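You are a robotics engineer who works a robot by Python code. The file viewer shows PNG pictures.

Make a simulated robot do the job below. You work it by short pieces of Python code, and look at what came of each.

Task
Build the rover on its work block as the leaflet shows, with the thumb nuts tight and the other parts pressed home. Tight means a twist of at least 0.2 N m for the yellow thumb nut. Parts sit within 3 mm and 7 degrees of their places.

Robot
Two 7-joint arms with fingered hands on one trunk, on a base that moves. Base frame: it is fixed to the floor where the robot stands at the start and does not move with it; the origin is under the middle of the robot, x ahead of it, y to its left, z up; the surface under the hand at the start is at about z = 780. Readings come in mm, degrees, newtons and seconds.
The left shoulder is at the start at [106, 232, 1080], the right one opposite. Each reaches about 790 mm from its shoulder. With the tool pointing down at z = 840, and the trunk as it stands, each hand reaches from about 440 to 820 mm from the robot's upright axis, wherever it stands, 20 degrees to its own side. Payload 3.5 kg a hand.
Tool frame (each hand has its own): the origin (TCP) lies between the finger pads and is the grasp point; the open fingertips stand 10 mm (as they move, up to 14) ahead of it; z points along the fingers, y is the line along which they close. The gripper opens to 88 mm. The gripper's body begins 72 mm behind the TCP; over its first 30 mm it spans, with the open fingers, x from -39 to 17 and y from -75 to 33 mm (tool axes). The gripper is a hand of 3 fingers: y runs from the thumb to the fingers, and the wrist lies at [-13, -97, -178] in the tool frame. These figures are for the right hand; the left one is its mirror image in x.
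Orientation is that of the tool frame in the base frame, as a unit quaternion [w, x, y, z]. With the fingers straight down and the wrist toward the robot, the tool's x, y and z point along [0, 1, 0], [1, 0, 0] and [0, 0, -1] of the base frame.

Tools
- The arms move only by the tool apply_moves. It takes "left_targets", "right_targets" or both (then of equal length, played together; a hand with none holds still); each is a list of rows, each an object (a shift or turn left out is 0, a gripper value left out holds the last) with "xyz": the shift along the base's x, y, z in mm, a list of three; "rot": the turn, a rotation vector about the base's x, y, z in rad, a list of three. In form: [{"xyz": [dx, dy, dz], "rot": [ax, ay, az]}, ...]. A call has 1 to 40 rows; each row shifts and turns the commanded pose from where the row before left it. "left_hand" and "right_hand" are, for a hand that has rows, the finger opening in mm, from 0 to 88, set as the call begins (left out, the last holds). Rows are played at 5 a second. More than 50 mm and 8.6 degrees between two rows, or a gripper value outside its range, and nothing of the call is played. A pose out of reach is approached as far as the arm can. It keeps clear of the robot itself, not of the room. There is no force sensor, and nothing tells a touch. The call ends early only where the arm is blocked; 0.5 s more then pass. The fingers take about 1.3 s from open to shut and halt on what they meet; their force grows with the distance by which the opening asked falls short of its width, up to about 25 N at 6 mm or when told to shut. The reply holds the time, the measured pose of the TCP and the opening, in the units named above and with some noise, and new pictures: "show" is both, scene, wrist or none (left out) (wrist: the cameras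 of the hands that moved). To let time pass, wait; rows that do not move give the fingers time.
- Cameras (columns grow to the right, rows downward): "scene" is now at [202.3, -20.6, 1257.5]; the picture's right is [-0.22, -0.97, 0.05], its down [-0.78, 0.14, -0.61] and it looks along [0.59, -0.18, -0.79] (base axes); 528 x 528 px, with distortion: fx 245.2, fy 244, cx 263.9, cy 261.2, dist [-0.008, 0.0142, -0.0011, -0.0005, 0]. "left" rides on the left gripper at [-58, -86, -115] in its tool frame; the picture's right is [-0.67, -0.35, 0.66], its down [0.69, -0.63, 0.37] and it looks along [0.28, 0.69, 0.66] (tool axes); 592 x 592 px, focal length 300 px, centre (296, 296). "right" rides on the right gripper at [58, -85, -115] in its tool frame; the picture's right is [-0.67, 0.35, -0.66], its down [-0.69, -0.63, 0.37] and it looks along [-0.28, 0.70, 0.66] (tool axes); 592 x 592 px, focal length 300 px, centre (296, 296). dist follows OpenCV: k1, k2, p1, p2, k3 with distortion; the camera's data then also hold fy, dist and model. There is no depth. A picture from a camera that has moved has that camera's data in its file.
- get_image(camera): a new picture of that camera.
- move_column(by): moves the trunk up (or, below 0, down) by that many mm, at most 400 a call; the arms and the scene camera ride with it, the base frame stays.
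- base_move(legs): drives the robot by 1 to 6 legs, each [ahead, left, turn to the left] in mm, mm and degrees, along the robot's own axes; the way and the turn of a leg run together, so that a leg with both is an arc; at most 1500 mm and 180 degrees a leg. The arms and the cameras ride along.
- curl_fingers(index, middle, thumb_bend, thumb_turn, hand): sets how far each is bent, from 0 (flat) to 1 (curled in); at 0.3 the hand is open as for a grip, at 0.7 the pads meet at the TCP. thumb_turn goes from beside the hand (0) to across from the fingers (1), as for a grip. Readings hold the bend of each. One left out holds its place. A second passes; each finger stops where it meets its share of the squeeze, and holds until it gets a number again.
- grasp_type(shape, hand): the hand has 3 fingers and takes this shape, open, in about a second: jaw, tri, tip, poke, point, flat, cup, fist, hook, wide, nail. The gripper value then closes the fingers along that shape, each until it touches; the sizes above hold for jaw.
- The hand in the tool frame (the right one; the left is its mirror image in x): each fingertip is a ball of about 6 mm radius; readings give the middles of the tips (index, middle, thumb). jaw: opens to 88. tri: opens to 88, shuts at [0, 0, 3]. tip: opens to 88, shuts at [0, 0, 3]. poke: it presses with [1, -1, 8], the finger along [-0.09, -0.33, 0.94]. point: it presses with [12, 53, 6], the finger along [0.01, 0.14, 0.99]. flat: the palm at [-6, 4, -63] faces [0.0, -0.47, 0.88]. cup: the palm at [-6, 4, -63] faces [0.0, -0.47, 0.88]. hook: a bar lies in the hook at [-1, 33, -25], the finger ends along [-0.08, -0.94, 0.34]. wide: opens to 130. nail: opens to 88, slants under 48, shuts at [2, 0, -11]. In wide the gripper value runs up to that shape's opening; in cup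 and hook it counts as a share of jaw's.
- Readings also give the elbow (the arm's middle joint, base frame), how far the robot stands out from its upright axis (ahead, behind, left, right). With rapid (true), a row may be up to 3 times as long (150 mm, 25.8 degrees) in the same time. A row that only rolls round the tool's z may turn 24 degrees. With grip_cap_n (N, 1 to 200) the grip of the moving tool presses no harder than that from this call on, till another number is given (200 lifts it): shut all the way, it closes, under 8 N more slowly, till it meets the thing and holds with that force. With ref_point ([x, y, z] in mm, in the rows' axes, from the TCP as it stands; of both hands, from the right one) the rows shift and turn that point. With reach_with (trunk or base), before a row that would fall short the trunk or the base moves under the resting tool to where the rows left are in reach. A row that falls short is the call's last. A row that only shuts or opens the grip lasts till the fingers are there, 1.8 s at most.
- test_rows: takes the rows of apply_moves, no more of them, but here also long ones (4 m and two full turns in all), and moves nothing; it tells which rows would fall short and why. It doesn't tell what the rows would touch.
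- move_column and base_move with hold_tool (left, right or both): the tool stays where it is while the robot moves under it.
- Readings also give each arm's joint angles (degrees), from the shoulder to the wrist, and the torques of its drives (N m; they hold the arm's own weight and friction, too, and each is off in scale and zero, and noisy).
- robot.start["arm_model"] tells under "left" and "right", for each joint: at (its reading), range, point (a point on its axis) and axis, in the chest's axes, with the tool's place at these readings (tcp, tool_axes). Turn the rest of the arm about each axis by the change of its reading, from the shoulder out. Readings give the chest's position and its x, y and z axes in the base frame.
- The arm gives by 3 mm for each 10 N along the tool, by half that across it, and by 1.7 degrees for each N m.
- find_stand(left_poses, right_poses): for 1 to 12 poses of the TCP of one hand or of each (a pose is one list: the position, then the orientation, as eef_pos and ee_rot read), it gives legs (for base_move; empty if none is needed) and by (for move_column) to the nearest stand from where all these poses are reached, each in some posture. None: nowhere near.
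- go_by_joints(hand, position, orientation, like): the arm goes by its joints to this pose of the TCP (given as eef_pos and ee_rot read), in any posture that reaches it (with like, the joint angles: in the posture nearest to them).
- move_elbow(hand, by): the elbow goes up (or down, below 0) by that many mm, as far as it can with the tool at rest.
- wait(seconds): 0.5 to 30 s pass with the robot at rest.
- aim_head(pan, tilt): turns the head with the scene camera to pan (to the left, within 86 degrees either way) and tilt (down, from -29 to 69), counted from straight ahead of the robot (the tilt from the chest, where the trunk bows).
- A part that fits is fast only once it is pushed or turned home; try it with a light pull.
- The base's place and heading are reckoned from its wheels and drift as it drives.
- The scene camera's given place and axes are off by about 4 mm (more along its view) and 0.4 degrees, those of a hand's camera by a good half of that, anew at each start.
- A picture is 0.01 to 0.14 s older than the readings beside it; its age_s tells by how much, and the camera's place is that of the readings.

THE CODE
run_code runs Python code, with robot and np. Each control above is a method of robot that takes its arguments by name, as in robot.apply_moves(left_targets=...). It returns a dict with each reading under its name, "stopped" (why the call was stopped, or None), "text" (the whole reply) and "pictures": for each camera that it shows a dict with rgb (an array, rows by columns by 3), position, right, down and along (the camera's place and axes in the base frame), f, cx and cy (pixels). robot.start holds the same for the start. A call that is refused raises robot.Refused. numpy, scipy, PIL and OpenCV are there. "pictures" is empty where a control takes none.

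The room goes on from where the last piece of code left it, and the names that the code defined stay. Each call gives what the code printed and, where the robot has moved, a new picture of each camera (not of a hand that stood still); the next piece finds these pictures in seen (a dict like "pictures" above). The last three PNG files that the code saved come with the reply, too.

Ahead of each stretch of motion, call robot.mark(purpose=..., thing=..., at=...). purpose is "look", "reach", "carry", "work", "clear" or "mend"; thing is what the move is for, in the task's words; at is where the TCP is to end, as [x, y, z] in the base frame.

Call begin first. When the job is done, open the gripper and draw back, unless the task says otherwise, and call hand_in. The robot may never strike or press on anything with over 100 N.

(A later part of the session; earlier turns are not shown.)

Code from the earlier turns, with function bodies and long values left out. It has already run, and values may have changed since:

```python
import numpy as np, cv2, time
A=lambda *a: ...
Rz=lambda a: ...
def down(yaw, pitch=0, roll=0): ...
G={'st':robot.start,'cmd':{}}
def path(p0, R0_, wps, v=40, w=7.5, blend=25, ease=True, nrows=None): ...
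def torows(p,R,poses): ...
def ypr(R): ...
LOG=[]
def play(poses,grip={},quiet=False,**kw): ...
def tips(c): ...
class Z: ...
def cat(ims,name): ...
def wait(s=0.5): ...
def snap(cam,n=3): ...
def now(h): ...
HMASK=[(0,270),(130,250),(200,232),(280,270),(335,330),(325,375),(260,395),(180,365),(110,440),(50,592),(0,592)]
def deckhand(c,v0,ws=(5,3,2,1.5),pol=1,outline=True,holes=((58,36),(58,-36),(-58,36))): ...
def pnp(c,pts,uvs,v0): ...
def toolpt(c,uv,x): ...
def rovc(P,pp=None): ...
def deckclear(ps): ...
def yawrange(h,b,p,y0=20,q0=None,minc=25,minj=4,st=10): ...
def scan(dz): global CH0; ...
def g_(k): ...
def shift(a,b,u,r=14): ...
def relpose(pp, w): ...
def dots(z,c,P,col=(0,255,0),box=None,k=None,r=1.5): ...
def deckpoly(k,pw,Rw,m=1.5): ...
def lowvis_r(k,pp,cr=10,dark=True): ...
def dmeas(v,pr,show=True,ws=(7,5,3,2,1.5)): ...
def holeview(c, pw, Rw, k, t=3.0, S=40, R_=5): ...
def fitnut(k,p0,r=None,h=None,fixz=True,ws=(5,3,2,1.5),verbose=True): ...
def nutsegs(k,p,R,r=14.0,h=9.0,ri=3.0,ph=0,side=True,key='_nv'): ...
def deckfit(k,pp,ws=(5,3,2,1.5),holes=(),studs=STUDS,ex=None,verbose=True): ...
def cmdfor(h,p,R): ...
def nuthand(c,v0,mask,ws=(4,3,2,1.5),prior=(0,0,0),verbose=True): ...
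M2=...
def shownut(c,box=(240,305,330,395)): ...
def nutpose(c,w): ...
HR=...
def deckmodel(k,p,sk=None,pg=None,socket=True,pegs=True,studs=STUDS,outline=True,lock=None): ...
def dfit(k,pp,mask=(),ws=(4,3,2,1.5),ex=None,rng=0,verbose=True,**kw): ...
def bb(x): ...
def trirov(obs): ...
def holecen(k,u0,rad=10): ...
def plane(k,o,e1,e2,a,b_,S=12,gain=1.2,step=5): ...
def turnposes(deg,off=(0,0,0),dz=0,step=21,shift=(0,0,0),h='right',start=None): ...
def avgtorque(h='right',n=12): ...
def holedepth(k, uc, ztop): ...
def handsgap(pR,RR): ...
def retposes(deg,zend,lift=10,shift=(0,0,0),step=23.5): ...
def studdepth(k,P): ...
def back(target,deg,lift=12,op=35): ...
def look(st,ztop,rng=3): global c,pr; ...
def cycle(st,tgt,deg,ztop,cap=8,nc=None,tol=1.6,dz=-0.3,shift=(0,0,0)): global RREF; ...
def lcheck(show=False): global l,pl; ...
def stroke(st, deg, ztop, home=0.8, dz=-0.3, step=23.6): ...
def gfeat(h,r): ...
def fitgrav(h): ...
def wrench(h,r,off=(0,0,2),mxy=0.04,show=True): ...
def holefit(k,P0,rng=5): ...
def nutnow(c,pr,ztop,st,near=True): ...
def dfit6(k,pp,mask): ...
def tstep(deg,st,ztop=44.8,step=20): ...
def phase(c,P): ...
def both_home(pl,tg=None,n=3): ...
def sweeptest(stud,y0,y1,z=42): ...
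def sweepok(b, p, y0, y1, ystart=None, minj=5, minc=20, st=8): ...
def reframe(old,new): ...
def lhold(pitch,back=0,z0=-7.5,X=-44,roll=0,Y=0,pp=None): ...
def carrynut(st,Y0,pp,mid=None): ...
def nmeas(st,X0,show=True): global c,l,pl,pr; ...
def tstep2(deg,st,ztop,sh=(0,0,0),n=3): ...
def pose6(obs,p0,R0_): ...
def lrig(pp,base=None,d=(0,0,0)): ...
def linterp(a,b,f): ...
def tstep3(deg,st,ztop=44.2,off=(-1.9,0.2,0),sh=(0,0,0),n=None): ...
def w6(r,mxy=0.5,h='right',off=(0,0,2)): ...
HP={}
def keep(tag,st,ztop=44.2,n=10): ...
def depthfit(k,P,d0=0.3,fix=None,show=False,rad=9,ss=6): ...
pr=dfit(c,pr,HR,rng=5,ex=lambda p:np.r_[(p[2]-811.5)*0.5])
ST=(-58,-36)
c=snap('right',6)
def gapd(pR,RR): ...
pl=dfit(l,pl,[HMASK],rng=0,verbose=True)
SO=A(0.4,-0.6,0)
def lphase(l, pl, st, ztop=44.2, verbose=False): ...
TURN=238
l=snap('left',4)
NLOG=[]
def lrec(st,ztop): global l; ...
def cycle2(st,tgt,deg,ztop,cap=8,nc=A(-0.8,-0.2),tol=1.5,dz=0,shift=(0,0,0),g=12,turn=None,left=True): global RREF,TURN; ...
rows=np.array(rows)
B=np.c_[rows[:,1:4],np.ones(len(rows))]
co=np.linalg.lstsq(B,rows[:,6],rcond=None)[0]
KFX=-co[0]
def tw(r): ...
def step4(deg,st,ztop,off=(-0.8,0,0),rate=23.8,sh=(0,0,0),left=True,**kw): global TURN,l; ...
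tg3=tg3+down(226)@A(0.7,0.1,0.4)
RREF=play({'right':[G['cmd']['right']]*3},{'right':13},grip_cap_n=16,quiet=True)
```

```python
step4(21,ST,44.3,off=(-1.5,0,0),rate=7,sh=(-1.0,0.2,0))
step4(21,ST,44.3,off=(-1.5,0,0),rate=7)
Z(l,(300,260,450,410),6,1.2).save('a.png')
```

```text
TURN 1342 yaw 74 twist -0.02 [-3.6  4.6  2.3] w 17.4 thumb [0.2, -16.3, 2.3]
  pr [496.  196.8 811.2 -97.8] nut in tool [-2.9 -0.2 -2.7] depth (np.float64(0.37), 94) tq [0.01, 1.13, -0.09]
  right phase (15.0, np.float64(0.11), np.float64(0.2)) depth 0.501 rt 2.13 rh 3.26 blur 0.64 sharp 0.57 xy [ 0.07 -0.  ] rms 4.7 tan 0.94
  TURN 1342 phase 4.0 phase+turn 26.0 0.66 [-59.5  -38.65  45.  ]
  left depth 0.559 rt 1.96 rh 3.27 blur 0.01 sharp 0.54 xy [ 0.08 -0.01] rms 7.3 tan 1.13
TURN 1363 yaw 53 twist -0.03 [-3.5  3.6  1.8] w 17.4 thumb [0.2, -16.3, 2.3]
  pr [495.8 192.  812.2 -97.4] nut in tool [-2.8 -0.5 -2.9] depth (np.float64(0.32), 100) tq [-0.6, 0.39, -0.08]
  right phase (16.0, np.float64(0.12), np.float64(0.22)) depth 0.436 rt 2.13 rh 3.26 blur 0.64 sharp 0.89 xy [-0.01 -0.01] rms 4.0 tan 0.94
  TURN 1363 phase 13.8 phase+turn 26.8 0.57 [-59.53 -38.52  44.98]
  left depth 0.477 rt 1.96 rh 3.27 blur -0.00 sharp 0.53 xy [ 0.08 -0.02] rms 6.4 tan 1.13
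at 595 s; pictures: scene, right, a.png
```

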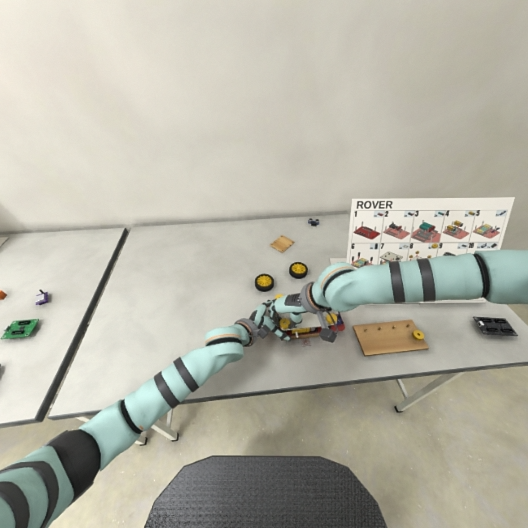

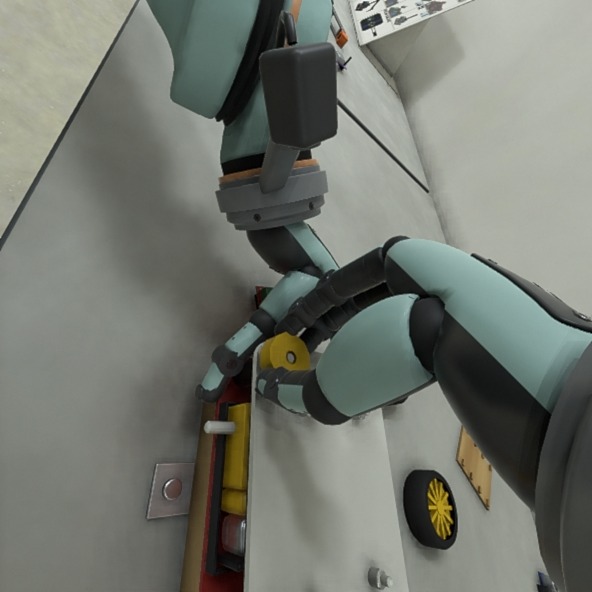

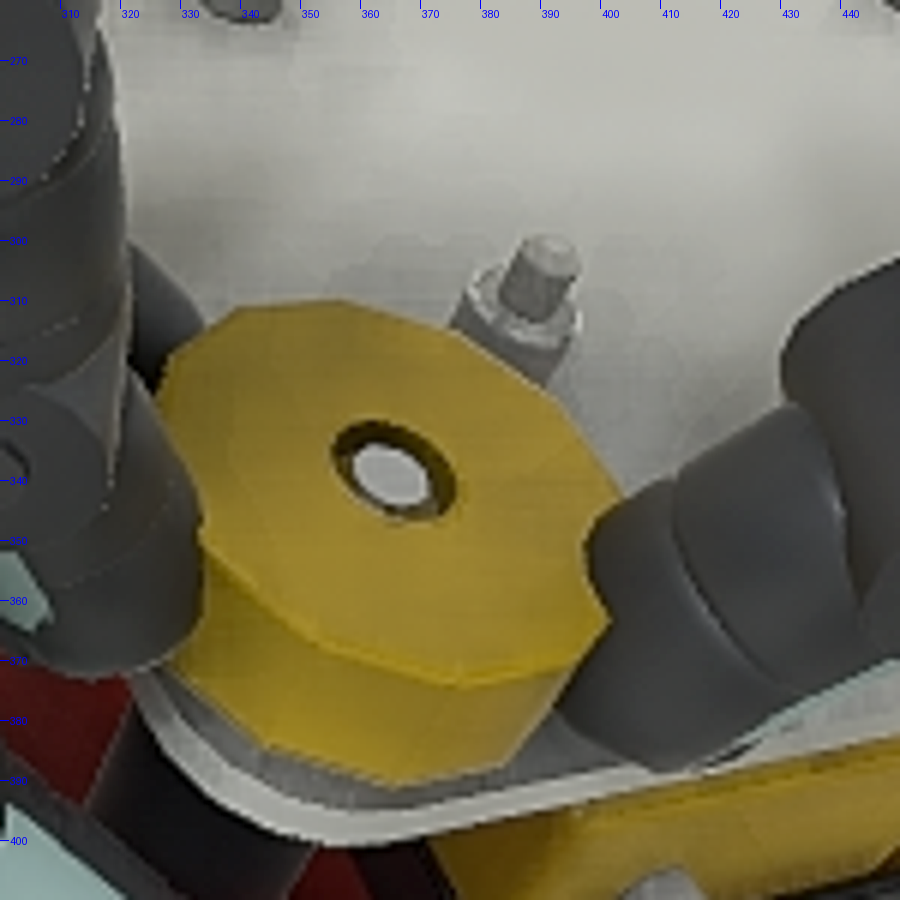

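```python
step4(21,ST,44.25,off=(-1.8,0,0),rate=7,sh=(-0.8,0.3,0))
step4(21,ST,44.2,off=(-1.8,0,0),rate=7)
Z(l,(300,260,450,410),6,1.2).save('a.png')
```

```text
TURN 1384 yaw 32 twist 0.03 [-3.3  5.5  2.9] w 17.4 thumb [0.2, -16.3, 2.3]
  pr [497.1 196.  811.9 -97.4] nut in tool [-2.8 -0.8 -3.2] depth (np.float64(0.27), 117) tq [-1.1, -0.31, -0.03]
  right phase (17.0, np.float64(0.1), np.float64(0.2)) depth 0.196 rt 2.13 rh 3.26 blur 0.64 sharp 0.76 xy [-0.08  0.07] rms 4.0 tan 0.93
  TURN 1384 phase 23.8 phase+turn 27.8 0.55 [-59.54 -38.47  44.97]
  left depth 0.418 rt 1.96 rh 3.27 blur 0.03 sharp 0.61 xy [ 0.09 -0.04] rms 6.8 tan 1.13
TURN 1405 yaw 11 twist 0.02 [-2.6  8.2  3.9] w 17.4 thumb [0.1, -16.2, 1.8]
  pr [497.1 199.1 813.  -97.4] nut in tool [-3.2 -1.1 -3. ] depth (np.float64(0.11), 102) tq [-1.7, -0.82, -0.01]
  right phase (19.0, np.float64(0.11), np.float64(0.19)) depth 0.286 rt 2.13 rh 3.26 blur 0.59 sharp 0.73 xy [ 0.03 -0.08] rms 3.9 tan 0.94
  TURN 1405 phase 5.5 phase+turn 0.5 0.59 [-59.4  -38.31  44.98]
  left depth 0.390 rt 1.96 rh 3.27 blur 0.00 sharp 0.44 xy [-0.01 -0.04] rms 6.8 tan 1.13
at 597 s; pictures: scene, right, a.png
```

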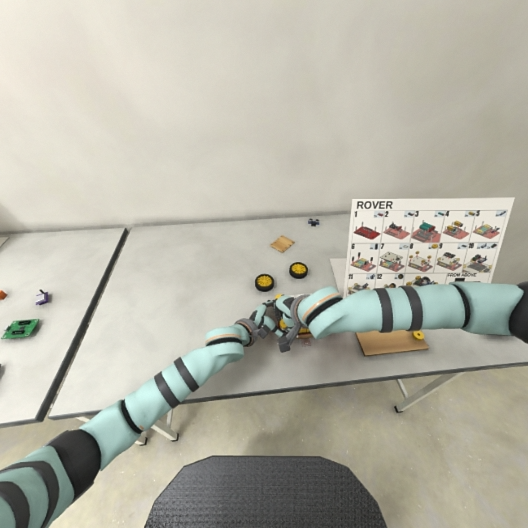

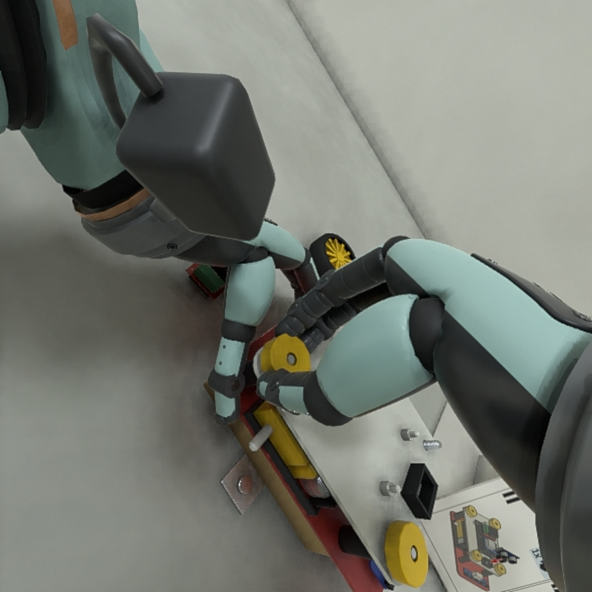

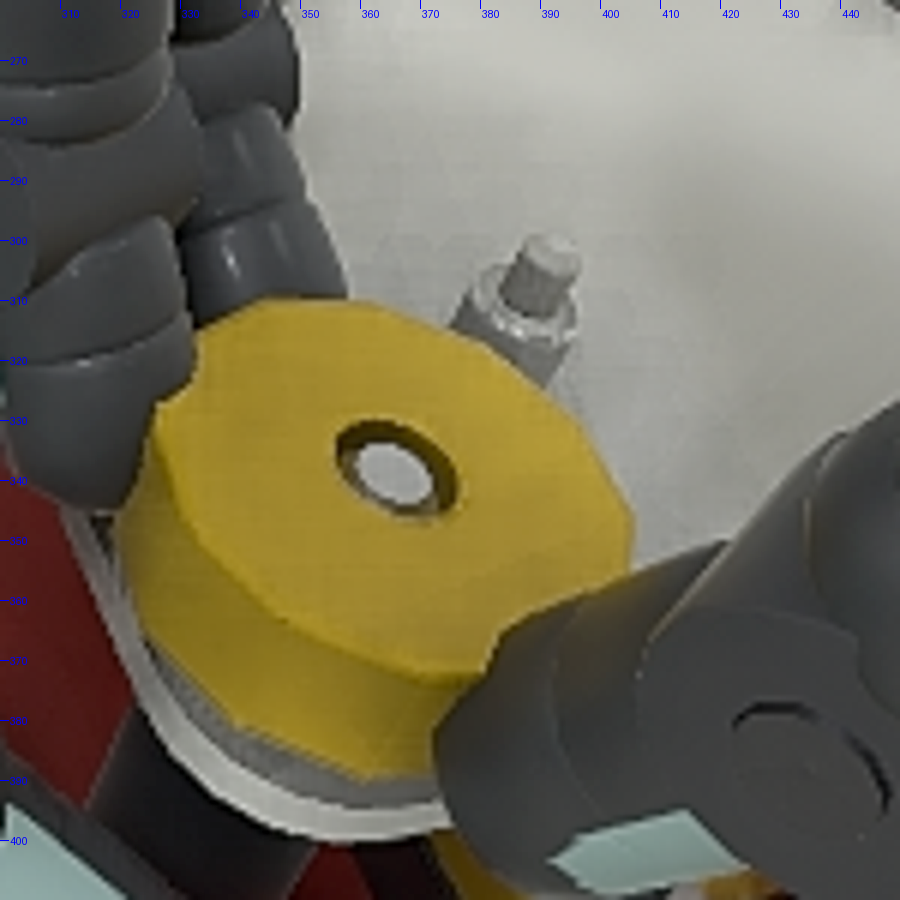

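```python
step4(23,ST,44.2,off=(-2.2,-0.3,0),rate=7.7,sh=(-0.4,-1.0,-0.3))
Z(l,(300,260,450,410),6,1.2).save('a.png')
```

```text
TURN 1428 yaw -12 twist -0.02 [-3.2  3.9 -0.4] w 17.4 thumb [-2.4, -16.3, 2.2]
  pr [497.1 199.  812.4 -97. ] nut in tool [-3.7 -0.5 -2.6] depth (np.float64(0.05), 127) tq [-1.28, -1.2, -0.06]
  right phase (26.0, np.float64(0.11), np.float64(0.23)) depth 0.138 rt 2.13 rh 3.26 blur 0.65 sharp 0.69 xy [ 0.01 -0.08] rms 3.5 tan 0.94
  TURN 1428 phase 18.5 phase+turn 6.5 0.64 [-59.01 -38.22  44.85]
  left depth 0.369 rt 1.96 rh 3.27 blur -0.00 sharp 0.39 xy [ 0.12 -0.03] rms 6.7 tan 1.14
at 598 s; pictures: scene, right, a.png
```

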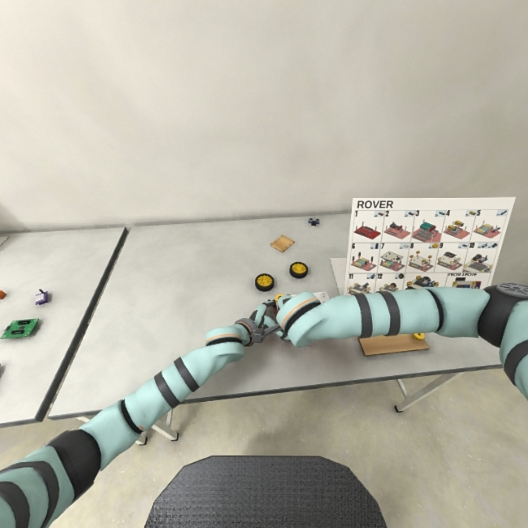

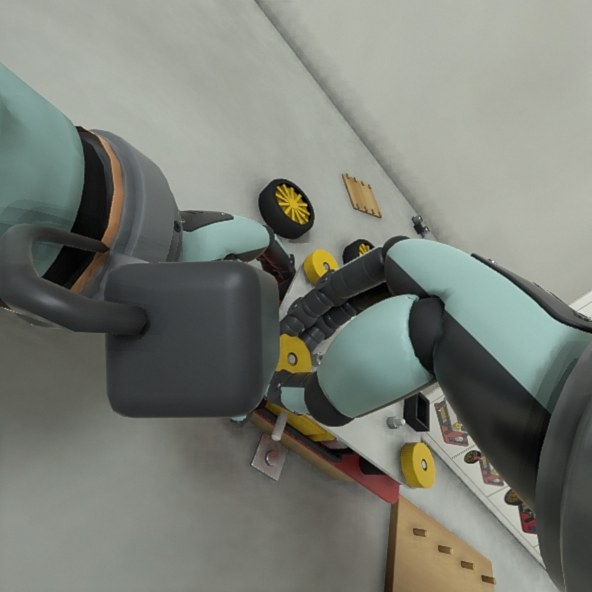

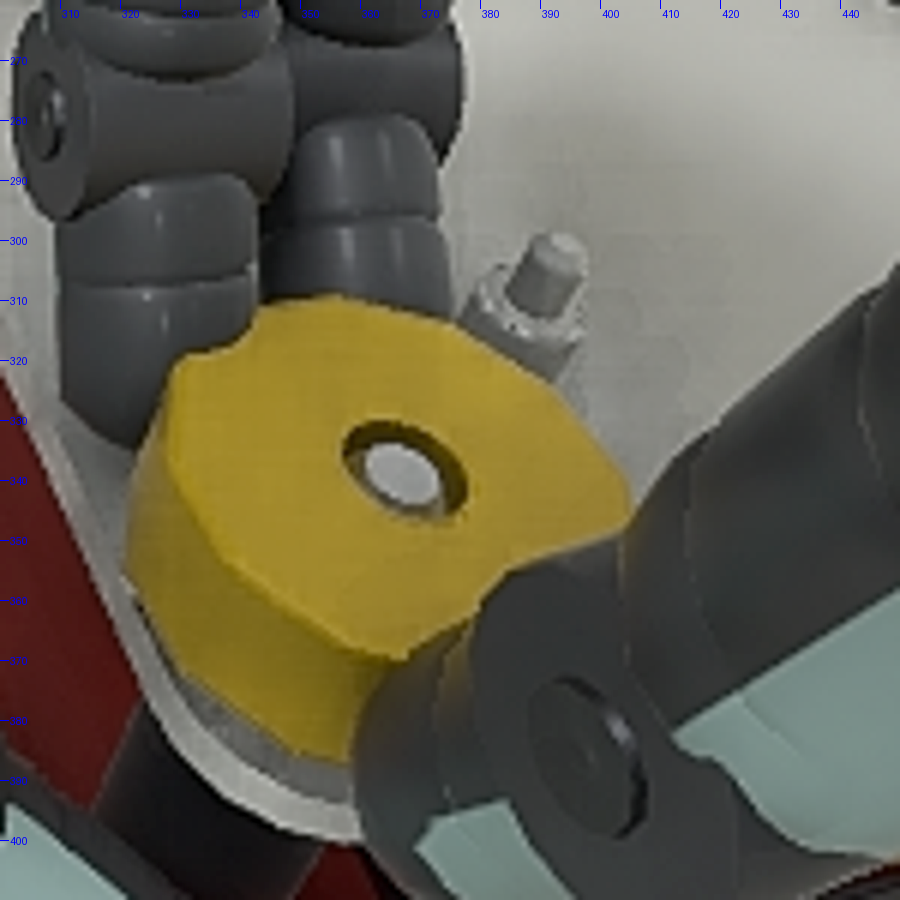

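```python
tg3=tg3+down(226)@A(-0.9,1.2,0.4)
back(tg3,238);o,dep=look(ST,44.2);lrec(ST,44.2);lcheck()
print(((tips(c)-pr[:3])@Rz(pr[3])-A(*ST,0)).round(1))
```

```text
t=601.0 right p=[466.6 260.  854.9] ypr=[-134.1   -0.    -0.1] err=[0.7 2.2 1.7] rerr=[ 0.2 -0.1 -0. ] w=34.4 q=[83, 15, -86, 68, 144, -142, -115] stop=None
  pr [497.7 197.8 812.  -97.2] nut in tool [ 0.5 -0.5 -1.4] depth (np.float64(0.33), 107) tq [0.01, -0.12, -0.01]
  TURN 1428 phase 19.3 phase+turn 7.3 0.49 [-58.85 -38.44  44.78]
  pl [499.8 200.3 809.  -97.8] off [ 0.9  1.1 -0. ] left tips [[-47.4, 52.4, -3.9], [-54.3, 47.4, -18.3], [-46.6, -54.1, -1.2]] err [-0.2  4.1  3.4]
[[ 21.1 -13.   39.7]
 [ 12.9 -24.6  40.1]
 [-18.9  12.2  40.9]]
at 601 s; pictures: scene, right
```

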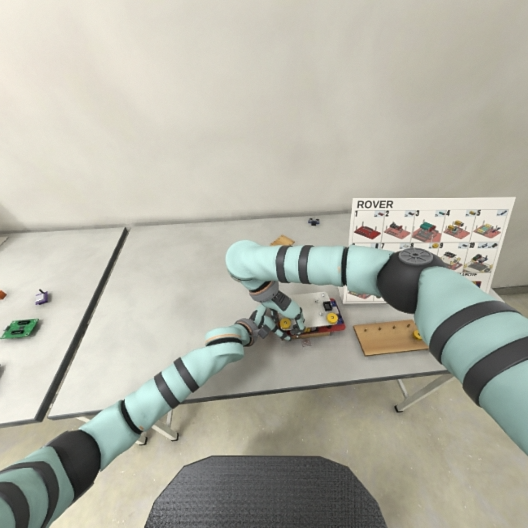

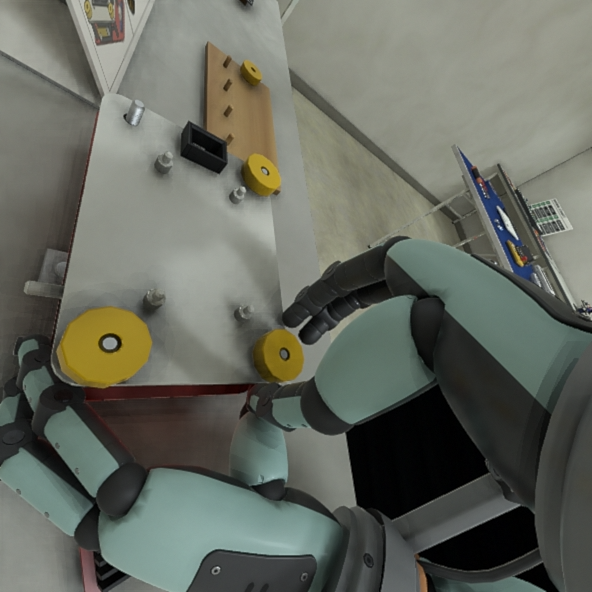

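```python
pc,Rc=G['cmd']['right'];d=Rc@A(1.5,-0.3,0.6)
RREF=play({'right':[(pc+d,Rc)]*4},{'right':12},grip_cap_n=18,quiet=True)
o,dep=look(ST,44.2);print(tw(RREF),RREF['right_gripper_width'],RREF['right_fingertips']);lrec(ST,44.2)
step4(21,ST,44.2,off=(-1.2,0,0),rate=7)
```

```text
pr [498.1 198.8 811.2 -97. ] nut in tool [-1.7  1.  -2.5] depth (np.float64(0.21), 82) tq [0.61, -0.1, -0.03]
(np.float64(-0.01), array([-2.3,  3.7, -0.9])) 21.6 [[5.2, 14.8, 2.4], [-9.5, 15.3, 2.1], [-0.4, -15.8, 2.2]]
  TURN 1428 phase 19.1 phase+turn 7.1 0.55 [-57.58 -37.45  45.74]
TURN 1449 yaw -155 twist 0.02 [-0.3  2.3  0.6] w 20.0 thumb [-5.2, -14.7, 1.1]
  pr [497.  197.5 810.8 -97.5] nut in tool [-2.4  1.3 -2.2] depth (np.float64(0.16), 108) tq [0.33, -0.16, 0.02]
  right phase (16.0, np.float64(0.1), np.float64(0.22)) depth 0.421 rt 2.13 rh 3.26 blur 0.56 sharp 0.44 xy [-0.11 -0.01] rms 4.7 tan 0.95
  TURN 1449 phase 19.3 phase+turn 28.3 0.57 [-57.42 -37.27  45.4 ]
  left depth 0.406 rt 1.96 rh 3.27 blur 0.02 sharp 0.48 xy [ 0.12 -0.11] rms 6.1 tan 1.14
at 603 s; pictures: scene, right
```

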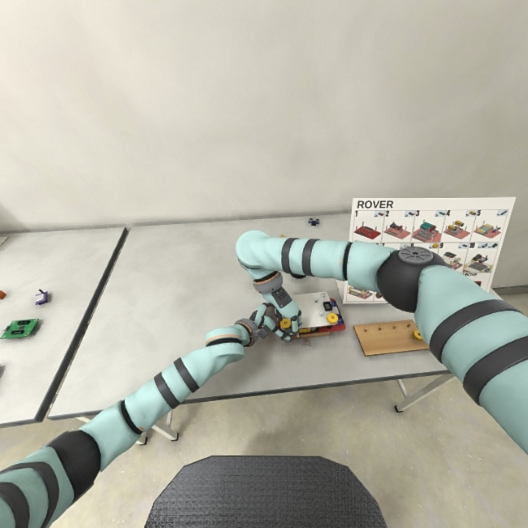

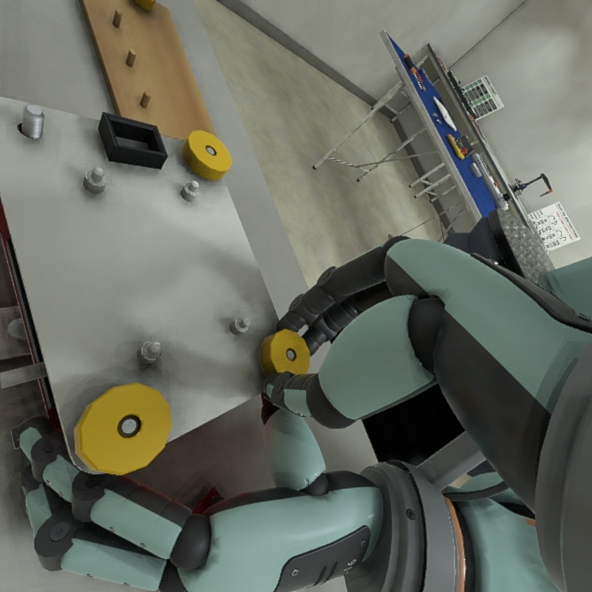

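```python
for i in range(2):
    r=wait(1.0);r=G['st'];print(r['t'],r['right_gripper_width'],r['right_bend'],r['right_fingertips'],tw(r))
step4(23,ST,44.2,off=(-1.8,0.3,0),rate=23.5)
```

```text
603.9 18.6 [0.63, 0.64, 0.61, 1.0] [[5.5, 14.8, 2.8], [-9.4, 14.6, 2.0], [-3.4, -14.2, 2.2]] (np.float64(0.09), array([1.5, 1.9, 1.2]))
604.9 19.1 [0.62, 0.64, 0.6, 1.0] [[4.1, 14.7, 3.6], [-9.4, 14.6, 2.0], [-2.2, -15.6, 1.5]] (np.float64(0.15), array([1.9, 2.1, 1.2]))
TURN 1472 yaw -178 twist 0.16 [ 3.4  3.3 -0.1] w 17.5 thumb [1.9, -14.1, 2.3]
  pr [498.2 198.2 810.6 -97.1] nut in tool [-1.   0.5 -2.1] depth (np.float64(0.32), 138) tq [0.09, -0.59, 0.22]
  right phase (16.0, np.float64(0.13), np.float64(0.22)) depth 0.403 rt 2.13 rh 3.26 blur 0.53 sharp 0.27 xy [-0.1  -0.18] rms 6.0 tan 0.94
  TURN 1472 phase 26.4 phase+turn 28.4 0.61 [-57.3  -37.36  45.34]
  left depth 0.380 rt 1.96 rh 3.27 blur -0.02 sharp 0.44 xy [ 0.11 -0.11] rms 6.5 tan 1.13
at 606 s; pictures: scene, right
```

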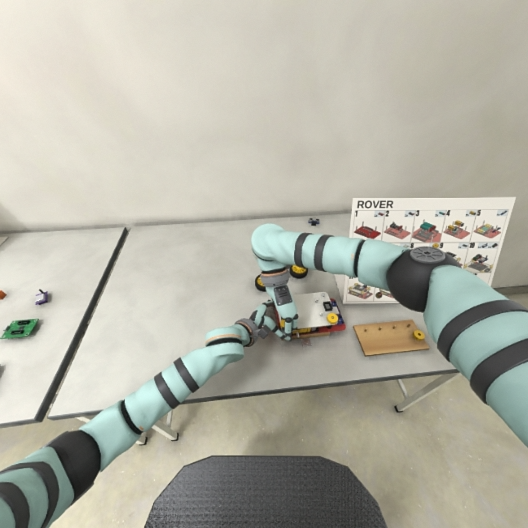

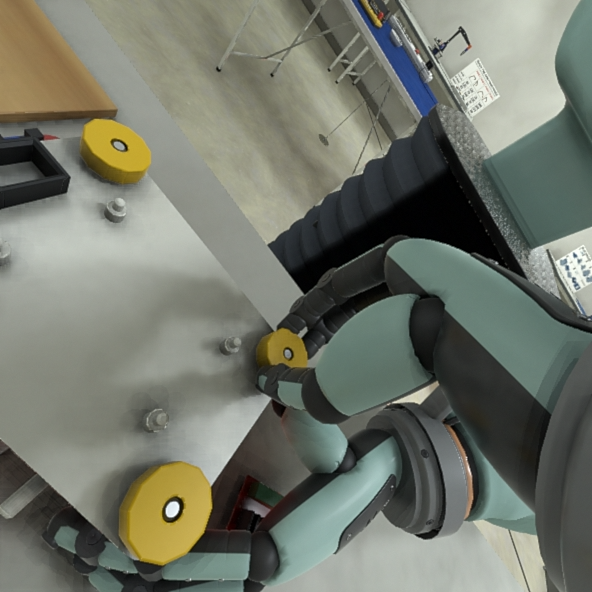

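```python
step4(16,ST,44.2,off=(-1.2,0.3,0),rate=8,sh=(0.3,0,0))
step4(16,ST,44.2,off=(-1.2,0.3,0),rate=8)
```

```text
TURN 1488 yaw 166 twist 0.18 [ 4.7  1.4 -0.8] w 16.4 thumb [-2.1, -14.6, 1.3]
  pr [496.6 196.9 809.8 -97. ] nut in tool [-1.7  1.  -1.8] depth (np.float64(0.27), 174) tq [-0.02, -0.72, 0.25]
  right phase (27.0, np.float64(0.11), np.float64(0.19)) depth 0.262 rt 2.13 rh 3.26 blur 0.53 sharp 0.42 xy [0.17 0.04] rms 6.6 tan 0.94
  TURN 1488 phase 19.2 phase+turn 7.2 0.64 [-56.95 -37.16  45.25]
  left depth 0.361 rt 1.96 rh 3.27 blur 0.05 sharp 0.48 xy [ 0.12 -0.08] rms 6.3 tan 1.13
TURN 1504 yaw 150 twist 0.32 [ 4.8  1.3 -0.3] w 16.3 thumb [-2.8, -14.5, 1.6]
  pr [498.7 195.9 811.8 -97.1] nut in tool [-1.1 -0.4 -3.3] depth (np.float64(-0.21), 226) tq [0.28, -0.53, 0.36]
  right phase (1.0, np.float64(0.1), np.float64(0.19)) depth 0.260 rt 2.13 rh 3.26 blur 0.58 sharp 0.58 xy [0.02 0.42] rms 7.2 tan 0.94
  TURN 1504 phase 0.3 phase+turn 4.3 0.84 [-56.36 -36.53  44.49]
  left depth -0.650 rt 1.96 rh 3.27 blur 3.60 sharp -2.08 xy [-0.83  1.63] rms 31.9 tan 1.14
at 607 s; pictures: scene, right
```

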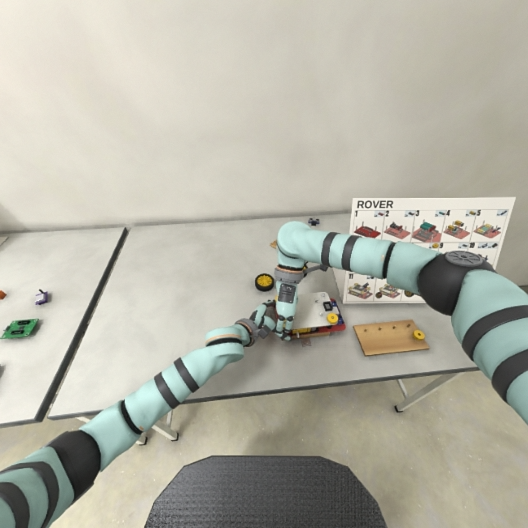

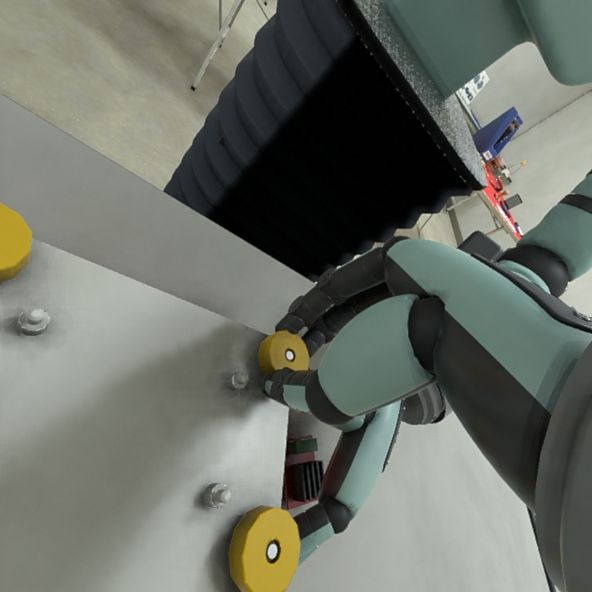

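```python
step4(7,ST,44.2,off=(-1.2,0,0),rate=8,sh=(0.4,0,0),left=False)
for i in range(2):
    r=wait(0.7);r=G['st'];print(r['t'],r['right_gripper_width'],r['right_fingertips'],tw(r))
c=snap('right',6);print(phase(c,nutnow(c,pr,44.2,ST)[0]))
```

```text
TURN 1511 yaw 143 twist 0.33 [ 5.1 -0.2 -0.2] w 16.3 thumb [-2.8, -14.5, 1.6]
  pr [497.3 196.9 811.8 -97. ] nut in tool [-2.1  0.3 -2.6] depth (np.float64(0.27), 232) tq [0.06, -0.6, 0.37]
  right phase (0.0, np.float64(0.11), np.float64(0.19)) depth 0.323 rt 2.13 rh 3.26 blur 0.61 sharp 0.63 xy [-0.24 -0.09] rms 6.5 tan 0.94
608.5 16.3 [[5.1, 13.7, 3.0], [-9.9, 14.5, 2.9], [-2.8, -14.5, 1.6]] (np.float64(0.28), array([4.7, 0.3, 0.5]))
609.2 16.5 [[5.1, 13.7, 3.0], [-10.0, 12.4, 2.2], [-2.8, -14.5, 1.6]] (np.float64(0.29), array([5.7, 0.3, 0.2]))
(3.0, np.float64(0.11), np.float64(0.19))
at 609 s; pictures: scene, right
```

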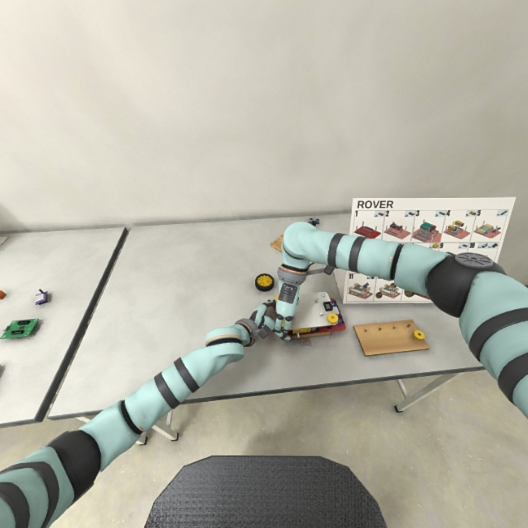

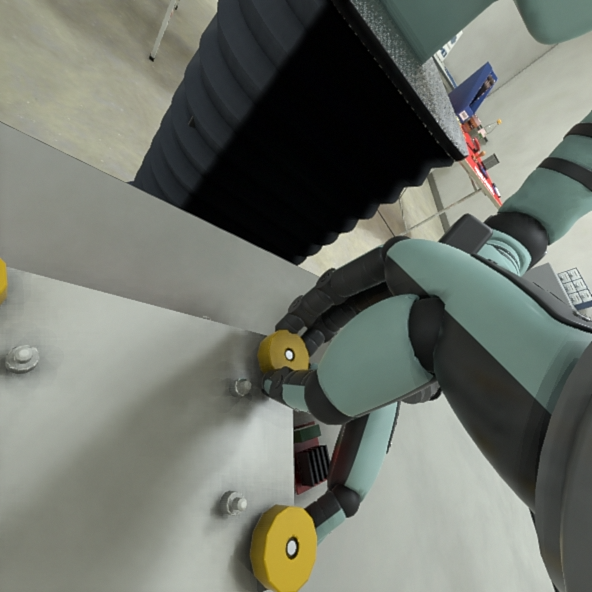

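```python
step4(14,ST,44.2,off=(-1.8,0.2,0),rate=7,sh=(0.6,0,0),left=False)
for i in range(2):
    r=wait(0.7);r=G['st'];print(r['t'],r['right_gripper_width'],r['right_fingertips'],tw(r))
c=snap('right',6);print(phase(c,nutnow(c,pr,44.2,ST)[0]))
```

```text
TURN 1525 yaw 129 twist 0.34 [ 8.5  0.1 -1.8] w 16.5 thumb [-4.4, -13.6, 2.1]
  pr [497.6 197.4 811.8 -96.9] nut in tool [-2.6  0.7 -1.9] depth (np.float64(0.16), 227) tq [0.48, -1.03, 0.44]
  right phase (4.0, np.float64(0.13), np.float64(0.2)) depth 0.347 rt 2.13 rh 3.26 blur 0.62 sharp 0.54 xy [-0.22  0.1 ] rms 6.1 tan 0.95
610.6 16.5 [[6.4, 13.0, 2.5], [-8.7, 14.1, 1.6], [-4.4, -13.6, 2.1]] (np.float64(0.32), array([ 8.3, -0.3, -1.2]))
611.3 16.5 [[6.4, 13.0, 2.5], [-8.7, 14.1, 1.6], [-4.4, -13.6, 2.1]] (np.float64(0.34), array([ 8.1, -0.5, -1.3]))
(7.0, np.float64(0.14), np.float64(0.21))
at 611 s; pictures: scene, right
```

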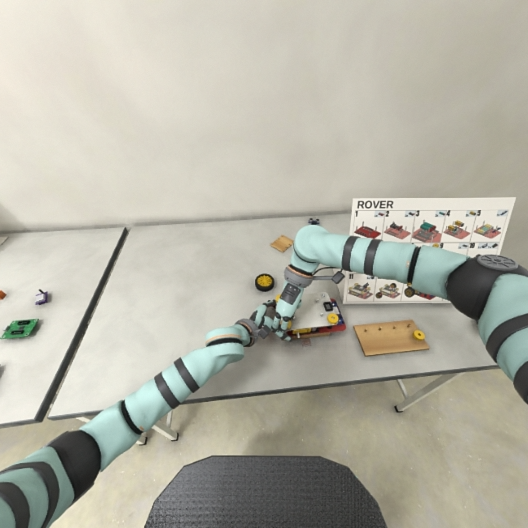

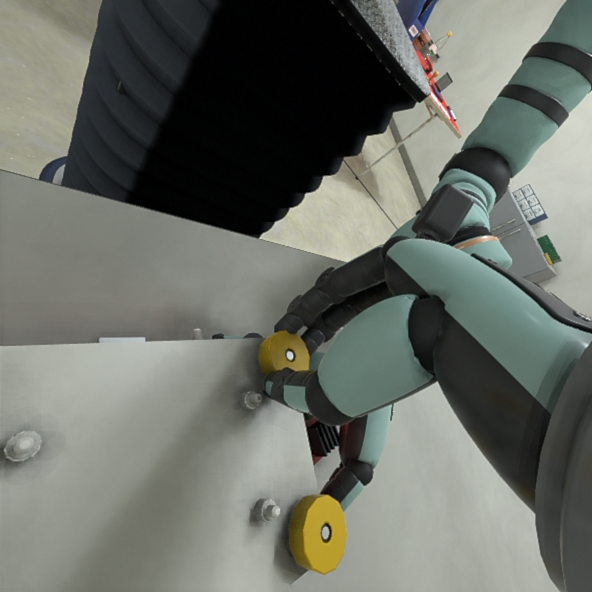

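```python
pc,Rc=G['cmd']['right'];ST=(-58,36)
pt=rovc(A(*ST,42.3+13)+SO,pr)-down(135)@A(-1.2,0,0);p2,R2=cmdfor('right',pt,down(135))
robot.mark(purpose='reach',thing='thumb nut',at=list(pt-A(0,0,13)))
Rb=Rz(15)@Rc
ps=[(pc,Rc),(pc,Rz(7.5)@Rc),(pc+A(0,0,0.5),Rb),(pc+A(0,0,4),Rb)]+path(pc+A(0,0,4),Rb,[(pc+A(0,0,18),Rb),(p2+A(0,0,5),R2),(p2,R2)],v=22,blend=8)
print(robot.test_rows(right_targets=torows(pc,Rc,ps))['text'].split('right fingertips')[0],len(ps))
r=play({'right':ps},{'right':32},grip_cap_n=18);lcheck()
c=snap('right',5);pr=dfit(c,pr,HR,rng=5,ex=lambda p:np.r_[(p[2]-811.5)*0.5])
P,o,dep=nutnow(c,pr,44.2,ST,near=False);print(o,dep,(P-pr[:3])@Rz(pr[3]))
print(lphase(l,pl,(-58,-36)));X=lphase(l,pl,(-58,-36))[2];depthfit(l,holefit(l,rovc(X,pl),rng=2),d0=0.5,fix=(1.96,3.27),rad=14,ss=4)
```

```text
every row is in reach
 10
t=614.7 right p=[539.4 249.1 865.8] ypr=[134.1   0.1   0.1] err=[2.8 2.3 0.2] rerr=[-0.   0.  -0.1] w=30.9 q=[79, 14, -68, 33, 149, -118, -78] stop=None
  pl [499.3 198.9 808.9 -97.5] off [ 2.3  0.8 -0.1] left tips [[-46.7, 52.5, -4.1], [-55.0, 47.2, -18.3], [-47.7, -54.3, -1.0]] err [-1.1  3.7  3.3]
fit [499.22 197.51 811.04 -97.05] n 39 / 98 med 0.09 sd [0.04 0.11 0.09 0.07]
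[-3.6   0.34 10.57] (np.float64(0.3), 256) [-59.17  35.48  44.2 ]
(np.float64(21.3), np.float64(0.46), array([-58.45, -37.3 ,  45.81]))
depth 0.337 rt 1.96 rh 3.27 blur 0.01 sharp 0.45 xy [ 0.03 -0.11] rms 6.2 tan 1.13
at 615 s; pictures: scene, right
```

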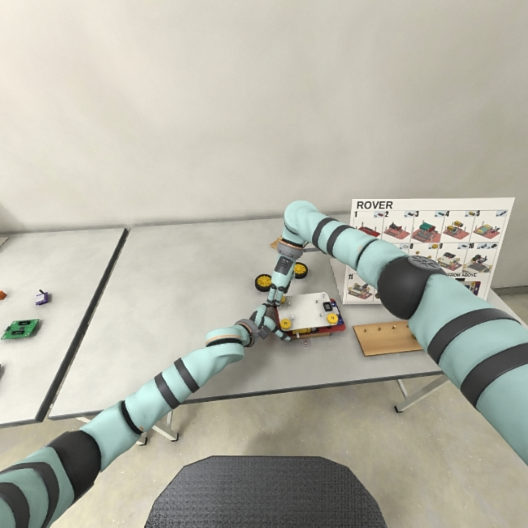

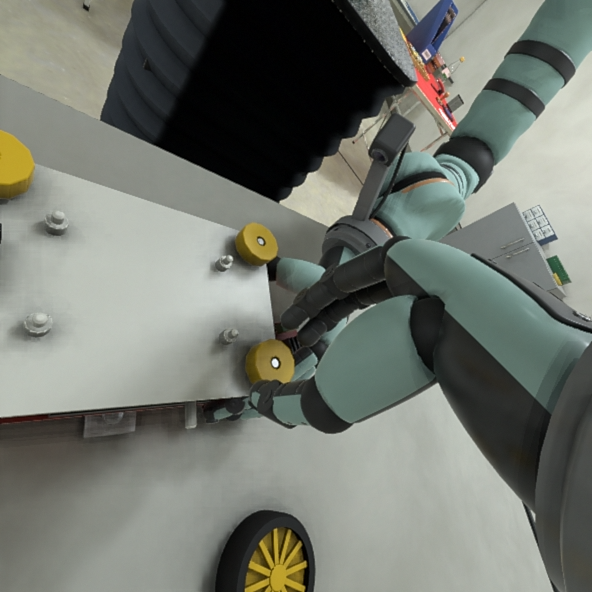

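```python
pc,Rc=G['cmd']['right'];d=Rc@A(-2.6,0.3,0)
r=play({'right':[(pc+d*0.9+A(0,0,-2),Rc),(pc+d+A(0,0,-8),Rc),(pc+d+A(0,0,-12.8),Rc)]});wrench('right',r)
o,dep=look(ST,44.2);print(((tips(c)-pr[:3])@Rz(pr[3])-A(*ST,0)).round(1),phase(c,nutnow(c,pr,44.2,ST)[0]))
```

```text
t=615.7 right p=[540.4 251.  852.7] ypr=[134.2   0.   -0.1] err=[ 2.1  2.1 -0. ] rerr=[ 0.1 -0.2 -0.1] w=30.9 q=[78, 11, -63, 29, 144, -119, -79] stop=None
615.7 F tool [ 0.4 -0.5  1.1] twist -0.077 +- 0.036 res [ 0.4 -1.1  0.3 -1.5 -0.  -0.2 -0. ]
  pr [499.8 197.  809.6 -96.8] nut in tool [-1.5 -0.6 -1. ] depth (np.float64(0.27), 228) tq [0.21, -0.16, -0.08]
[[-11.5 -23.7  38.8]
 [-21.9 -13.4  38.5]
 [ 13.2  15.1  41. ]] (13.0, np.float64(0.08), np.float64(0.19))
at 616 s; pictures: scene, right
```

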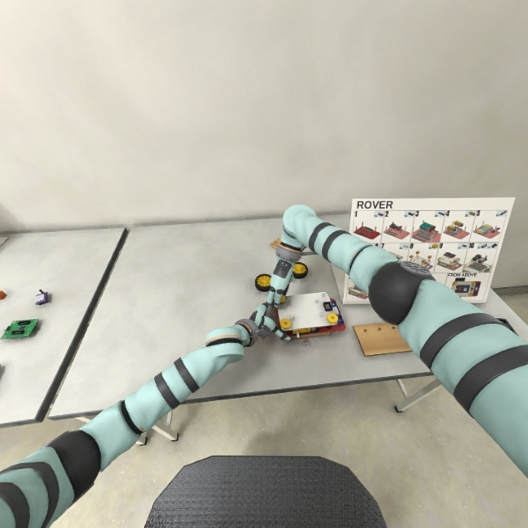

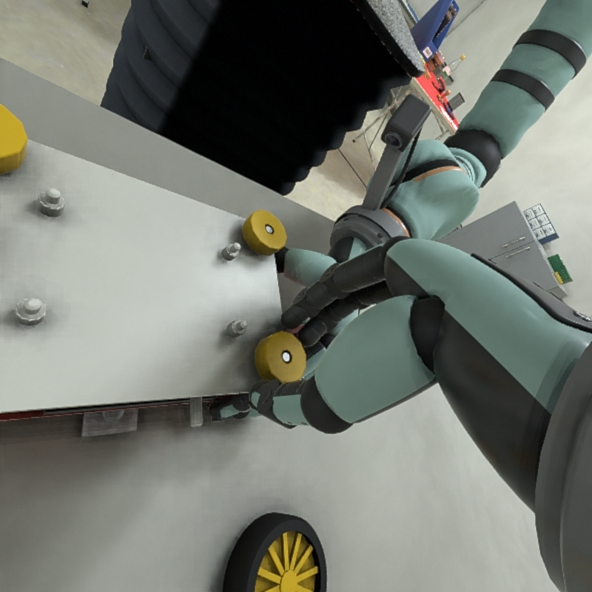

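```python
robot.mark(purpose='work',thing='thumb nut',at=list(now('right')[0]))
pc,Rc=G['cmd']['right'];d=Rc@A(-0.6,-0.3,0.8);TURN=0
RREF=play({'right':[(pc+d,Rc)]*8},{'right':12.5},grip_cap_n=18,quiet=True)
o,dep=look(ST,44.2);print(tw(RREF),RREF['right_gripper_width'],RREF['right_fingertips'],phase(c,nutnow(c,pr,44.2,ST)[0]))
if abs(o[0]+1.2)<1.6:
    step4(16,ST,44.2,off=(-1.2,0,0),rate=8,left=False)
    for i in range(2):
        r=wait(1.0);r=G['st'];print(r['t'],r['right_gripper_width'],r['right_fingertips'],tw(r))
    o,dep=look(ST,44.2);print(phase(c,nutnow(c,pr,44.2,ST)[0]))
```

```text
pr [498.8 196.6 810.4 -97. ] nut in tool [-0.3 -0.2 -1.6] depth (np.float64(0.16), 207) tq [0.13, 0.03, -0.01]
(np.float64(0.06), array([-0.1, -0.2,  3.8])) 17.0 [[6.3, 13.8, 2.5], [-8.5, 12.9, 3.4], [-3.4, -17.8, 3.4]] (14.0, np.float64(0.09), np.float64(0.19))
TURN 16 yaw 118 twist 0.13 [-0.6 -2.   3.3] w 15.3 thumb [-8.8, -17.5, 1.9]
  pr [500.  197.6 809.9 -97.3] nut in tool [-2.1 -0.4 -1.4] depth (np.float64(0.16), 148) tq [-0.15, 0.04, 0.03]
  right phase (28.0, np.float64(0.11), np.float64(0.2)) depth 0.424 rt 2.13 rh 3.26 blur 0.62 sharp 0.93 xy [0.09 0.13] rms 6.4 tan 0.92
619.3 15.0 [[6.3, 13.8, 2.5], [-8.2, 14.3, 4.0], [-8.8, -17.5, 1.9]] (np.float64(0.1), array([ 1.7, -0.8,  3.6]))
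620.3 14.3 [[6.3, 13.8, 2.5], [-9.9, 13.2, 3.1], [-8.8, -17.5, 1.9]] (np.float64(0.08), array([ 2.7, -1.2,  3. ]))
  pr [498.9 197.7 811.1 -97.3] nut in tool [-1.2 -0.8 -1.4] depth (np.float64(0.11), 131) tq [-0.18, -0.5, 0.08]
(29.0, np.float64(0.11), np.float64(0.21))
at 620 s; pictures: scene, right
```

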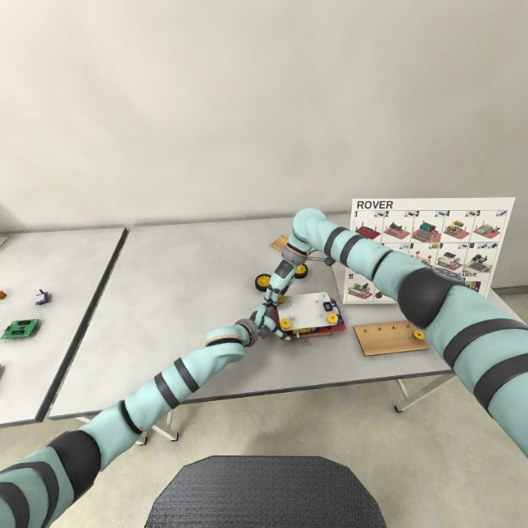

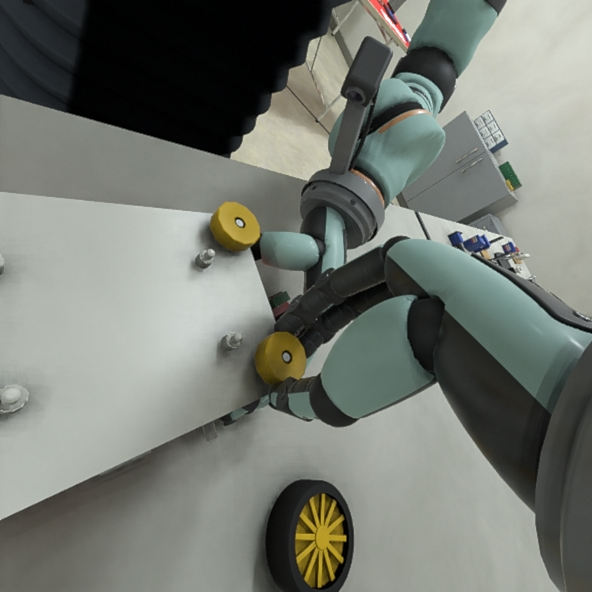

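```python
l=snap('left',6)
print(dfit6(c,pr,HR).round(2),dfit6(l,pl,[HMASK]).round(2))
v=nuthand(c,A(-1,-0.8,-1.5,0,0,0),M2,prior=(0.1,0.3,0))
z2=Z(c,(235,310,345,430),8,1.3)
z=Z(l,(250,170,370,290),8,1.3)
cat([z.im,z2.im],'a.png')
```

```text
fit [498.89 197.44 811.07 -97.33   0.54   0.05] n 35 / 98 med 0.05 sd [0.13 0.23 0.22 0.07 0.17 0.34]
fit [499.11 199.25 809.12 -97.71   0.18  -0.13] n 64 / 98 med 0.11 sd [0.16 0.25 0.17 0.07 0.11 0.12]
[498.89 197.44 811.07 -97.33   0.54   0.05] [499.11 199.25 809.12 -97.71   0.18  -0.13]
nut in hand [-0.19 -2.4  -3.49 -1.43 -0.14 -0.26] score 0.63 n 38
at 620 s; pictures: a.png
```

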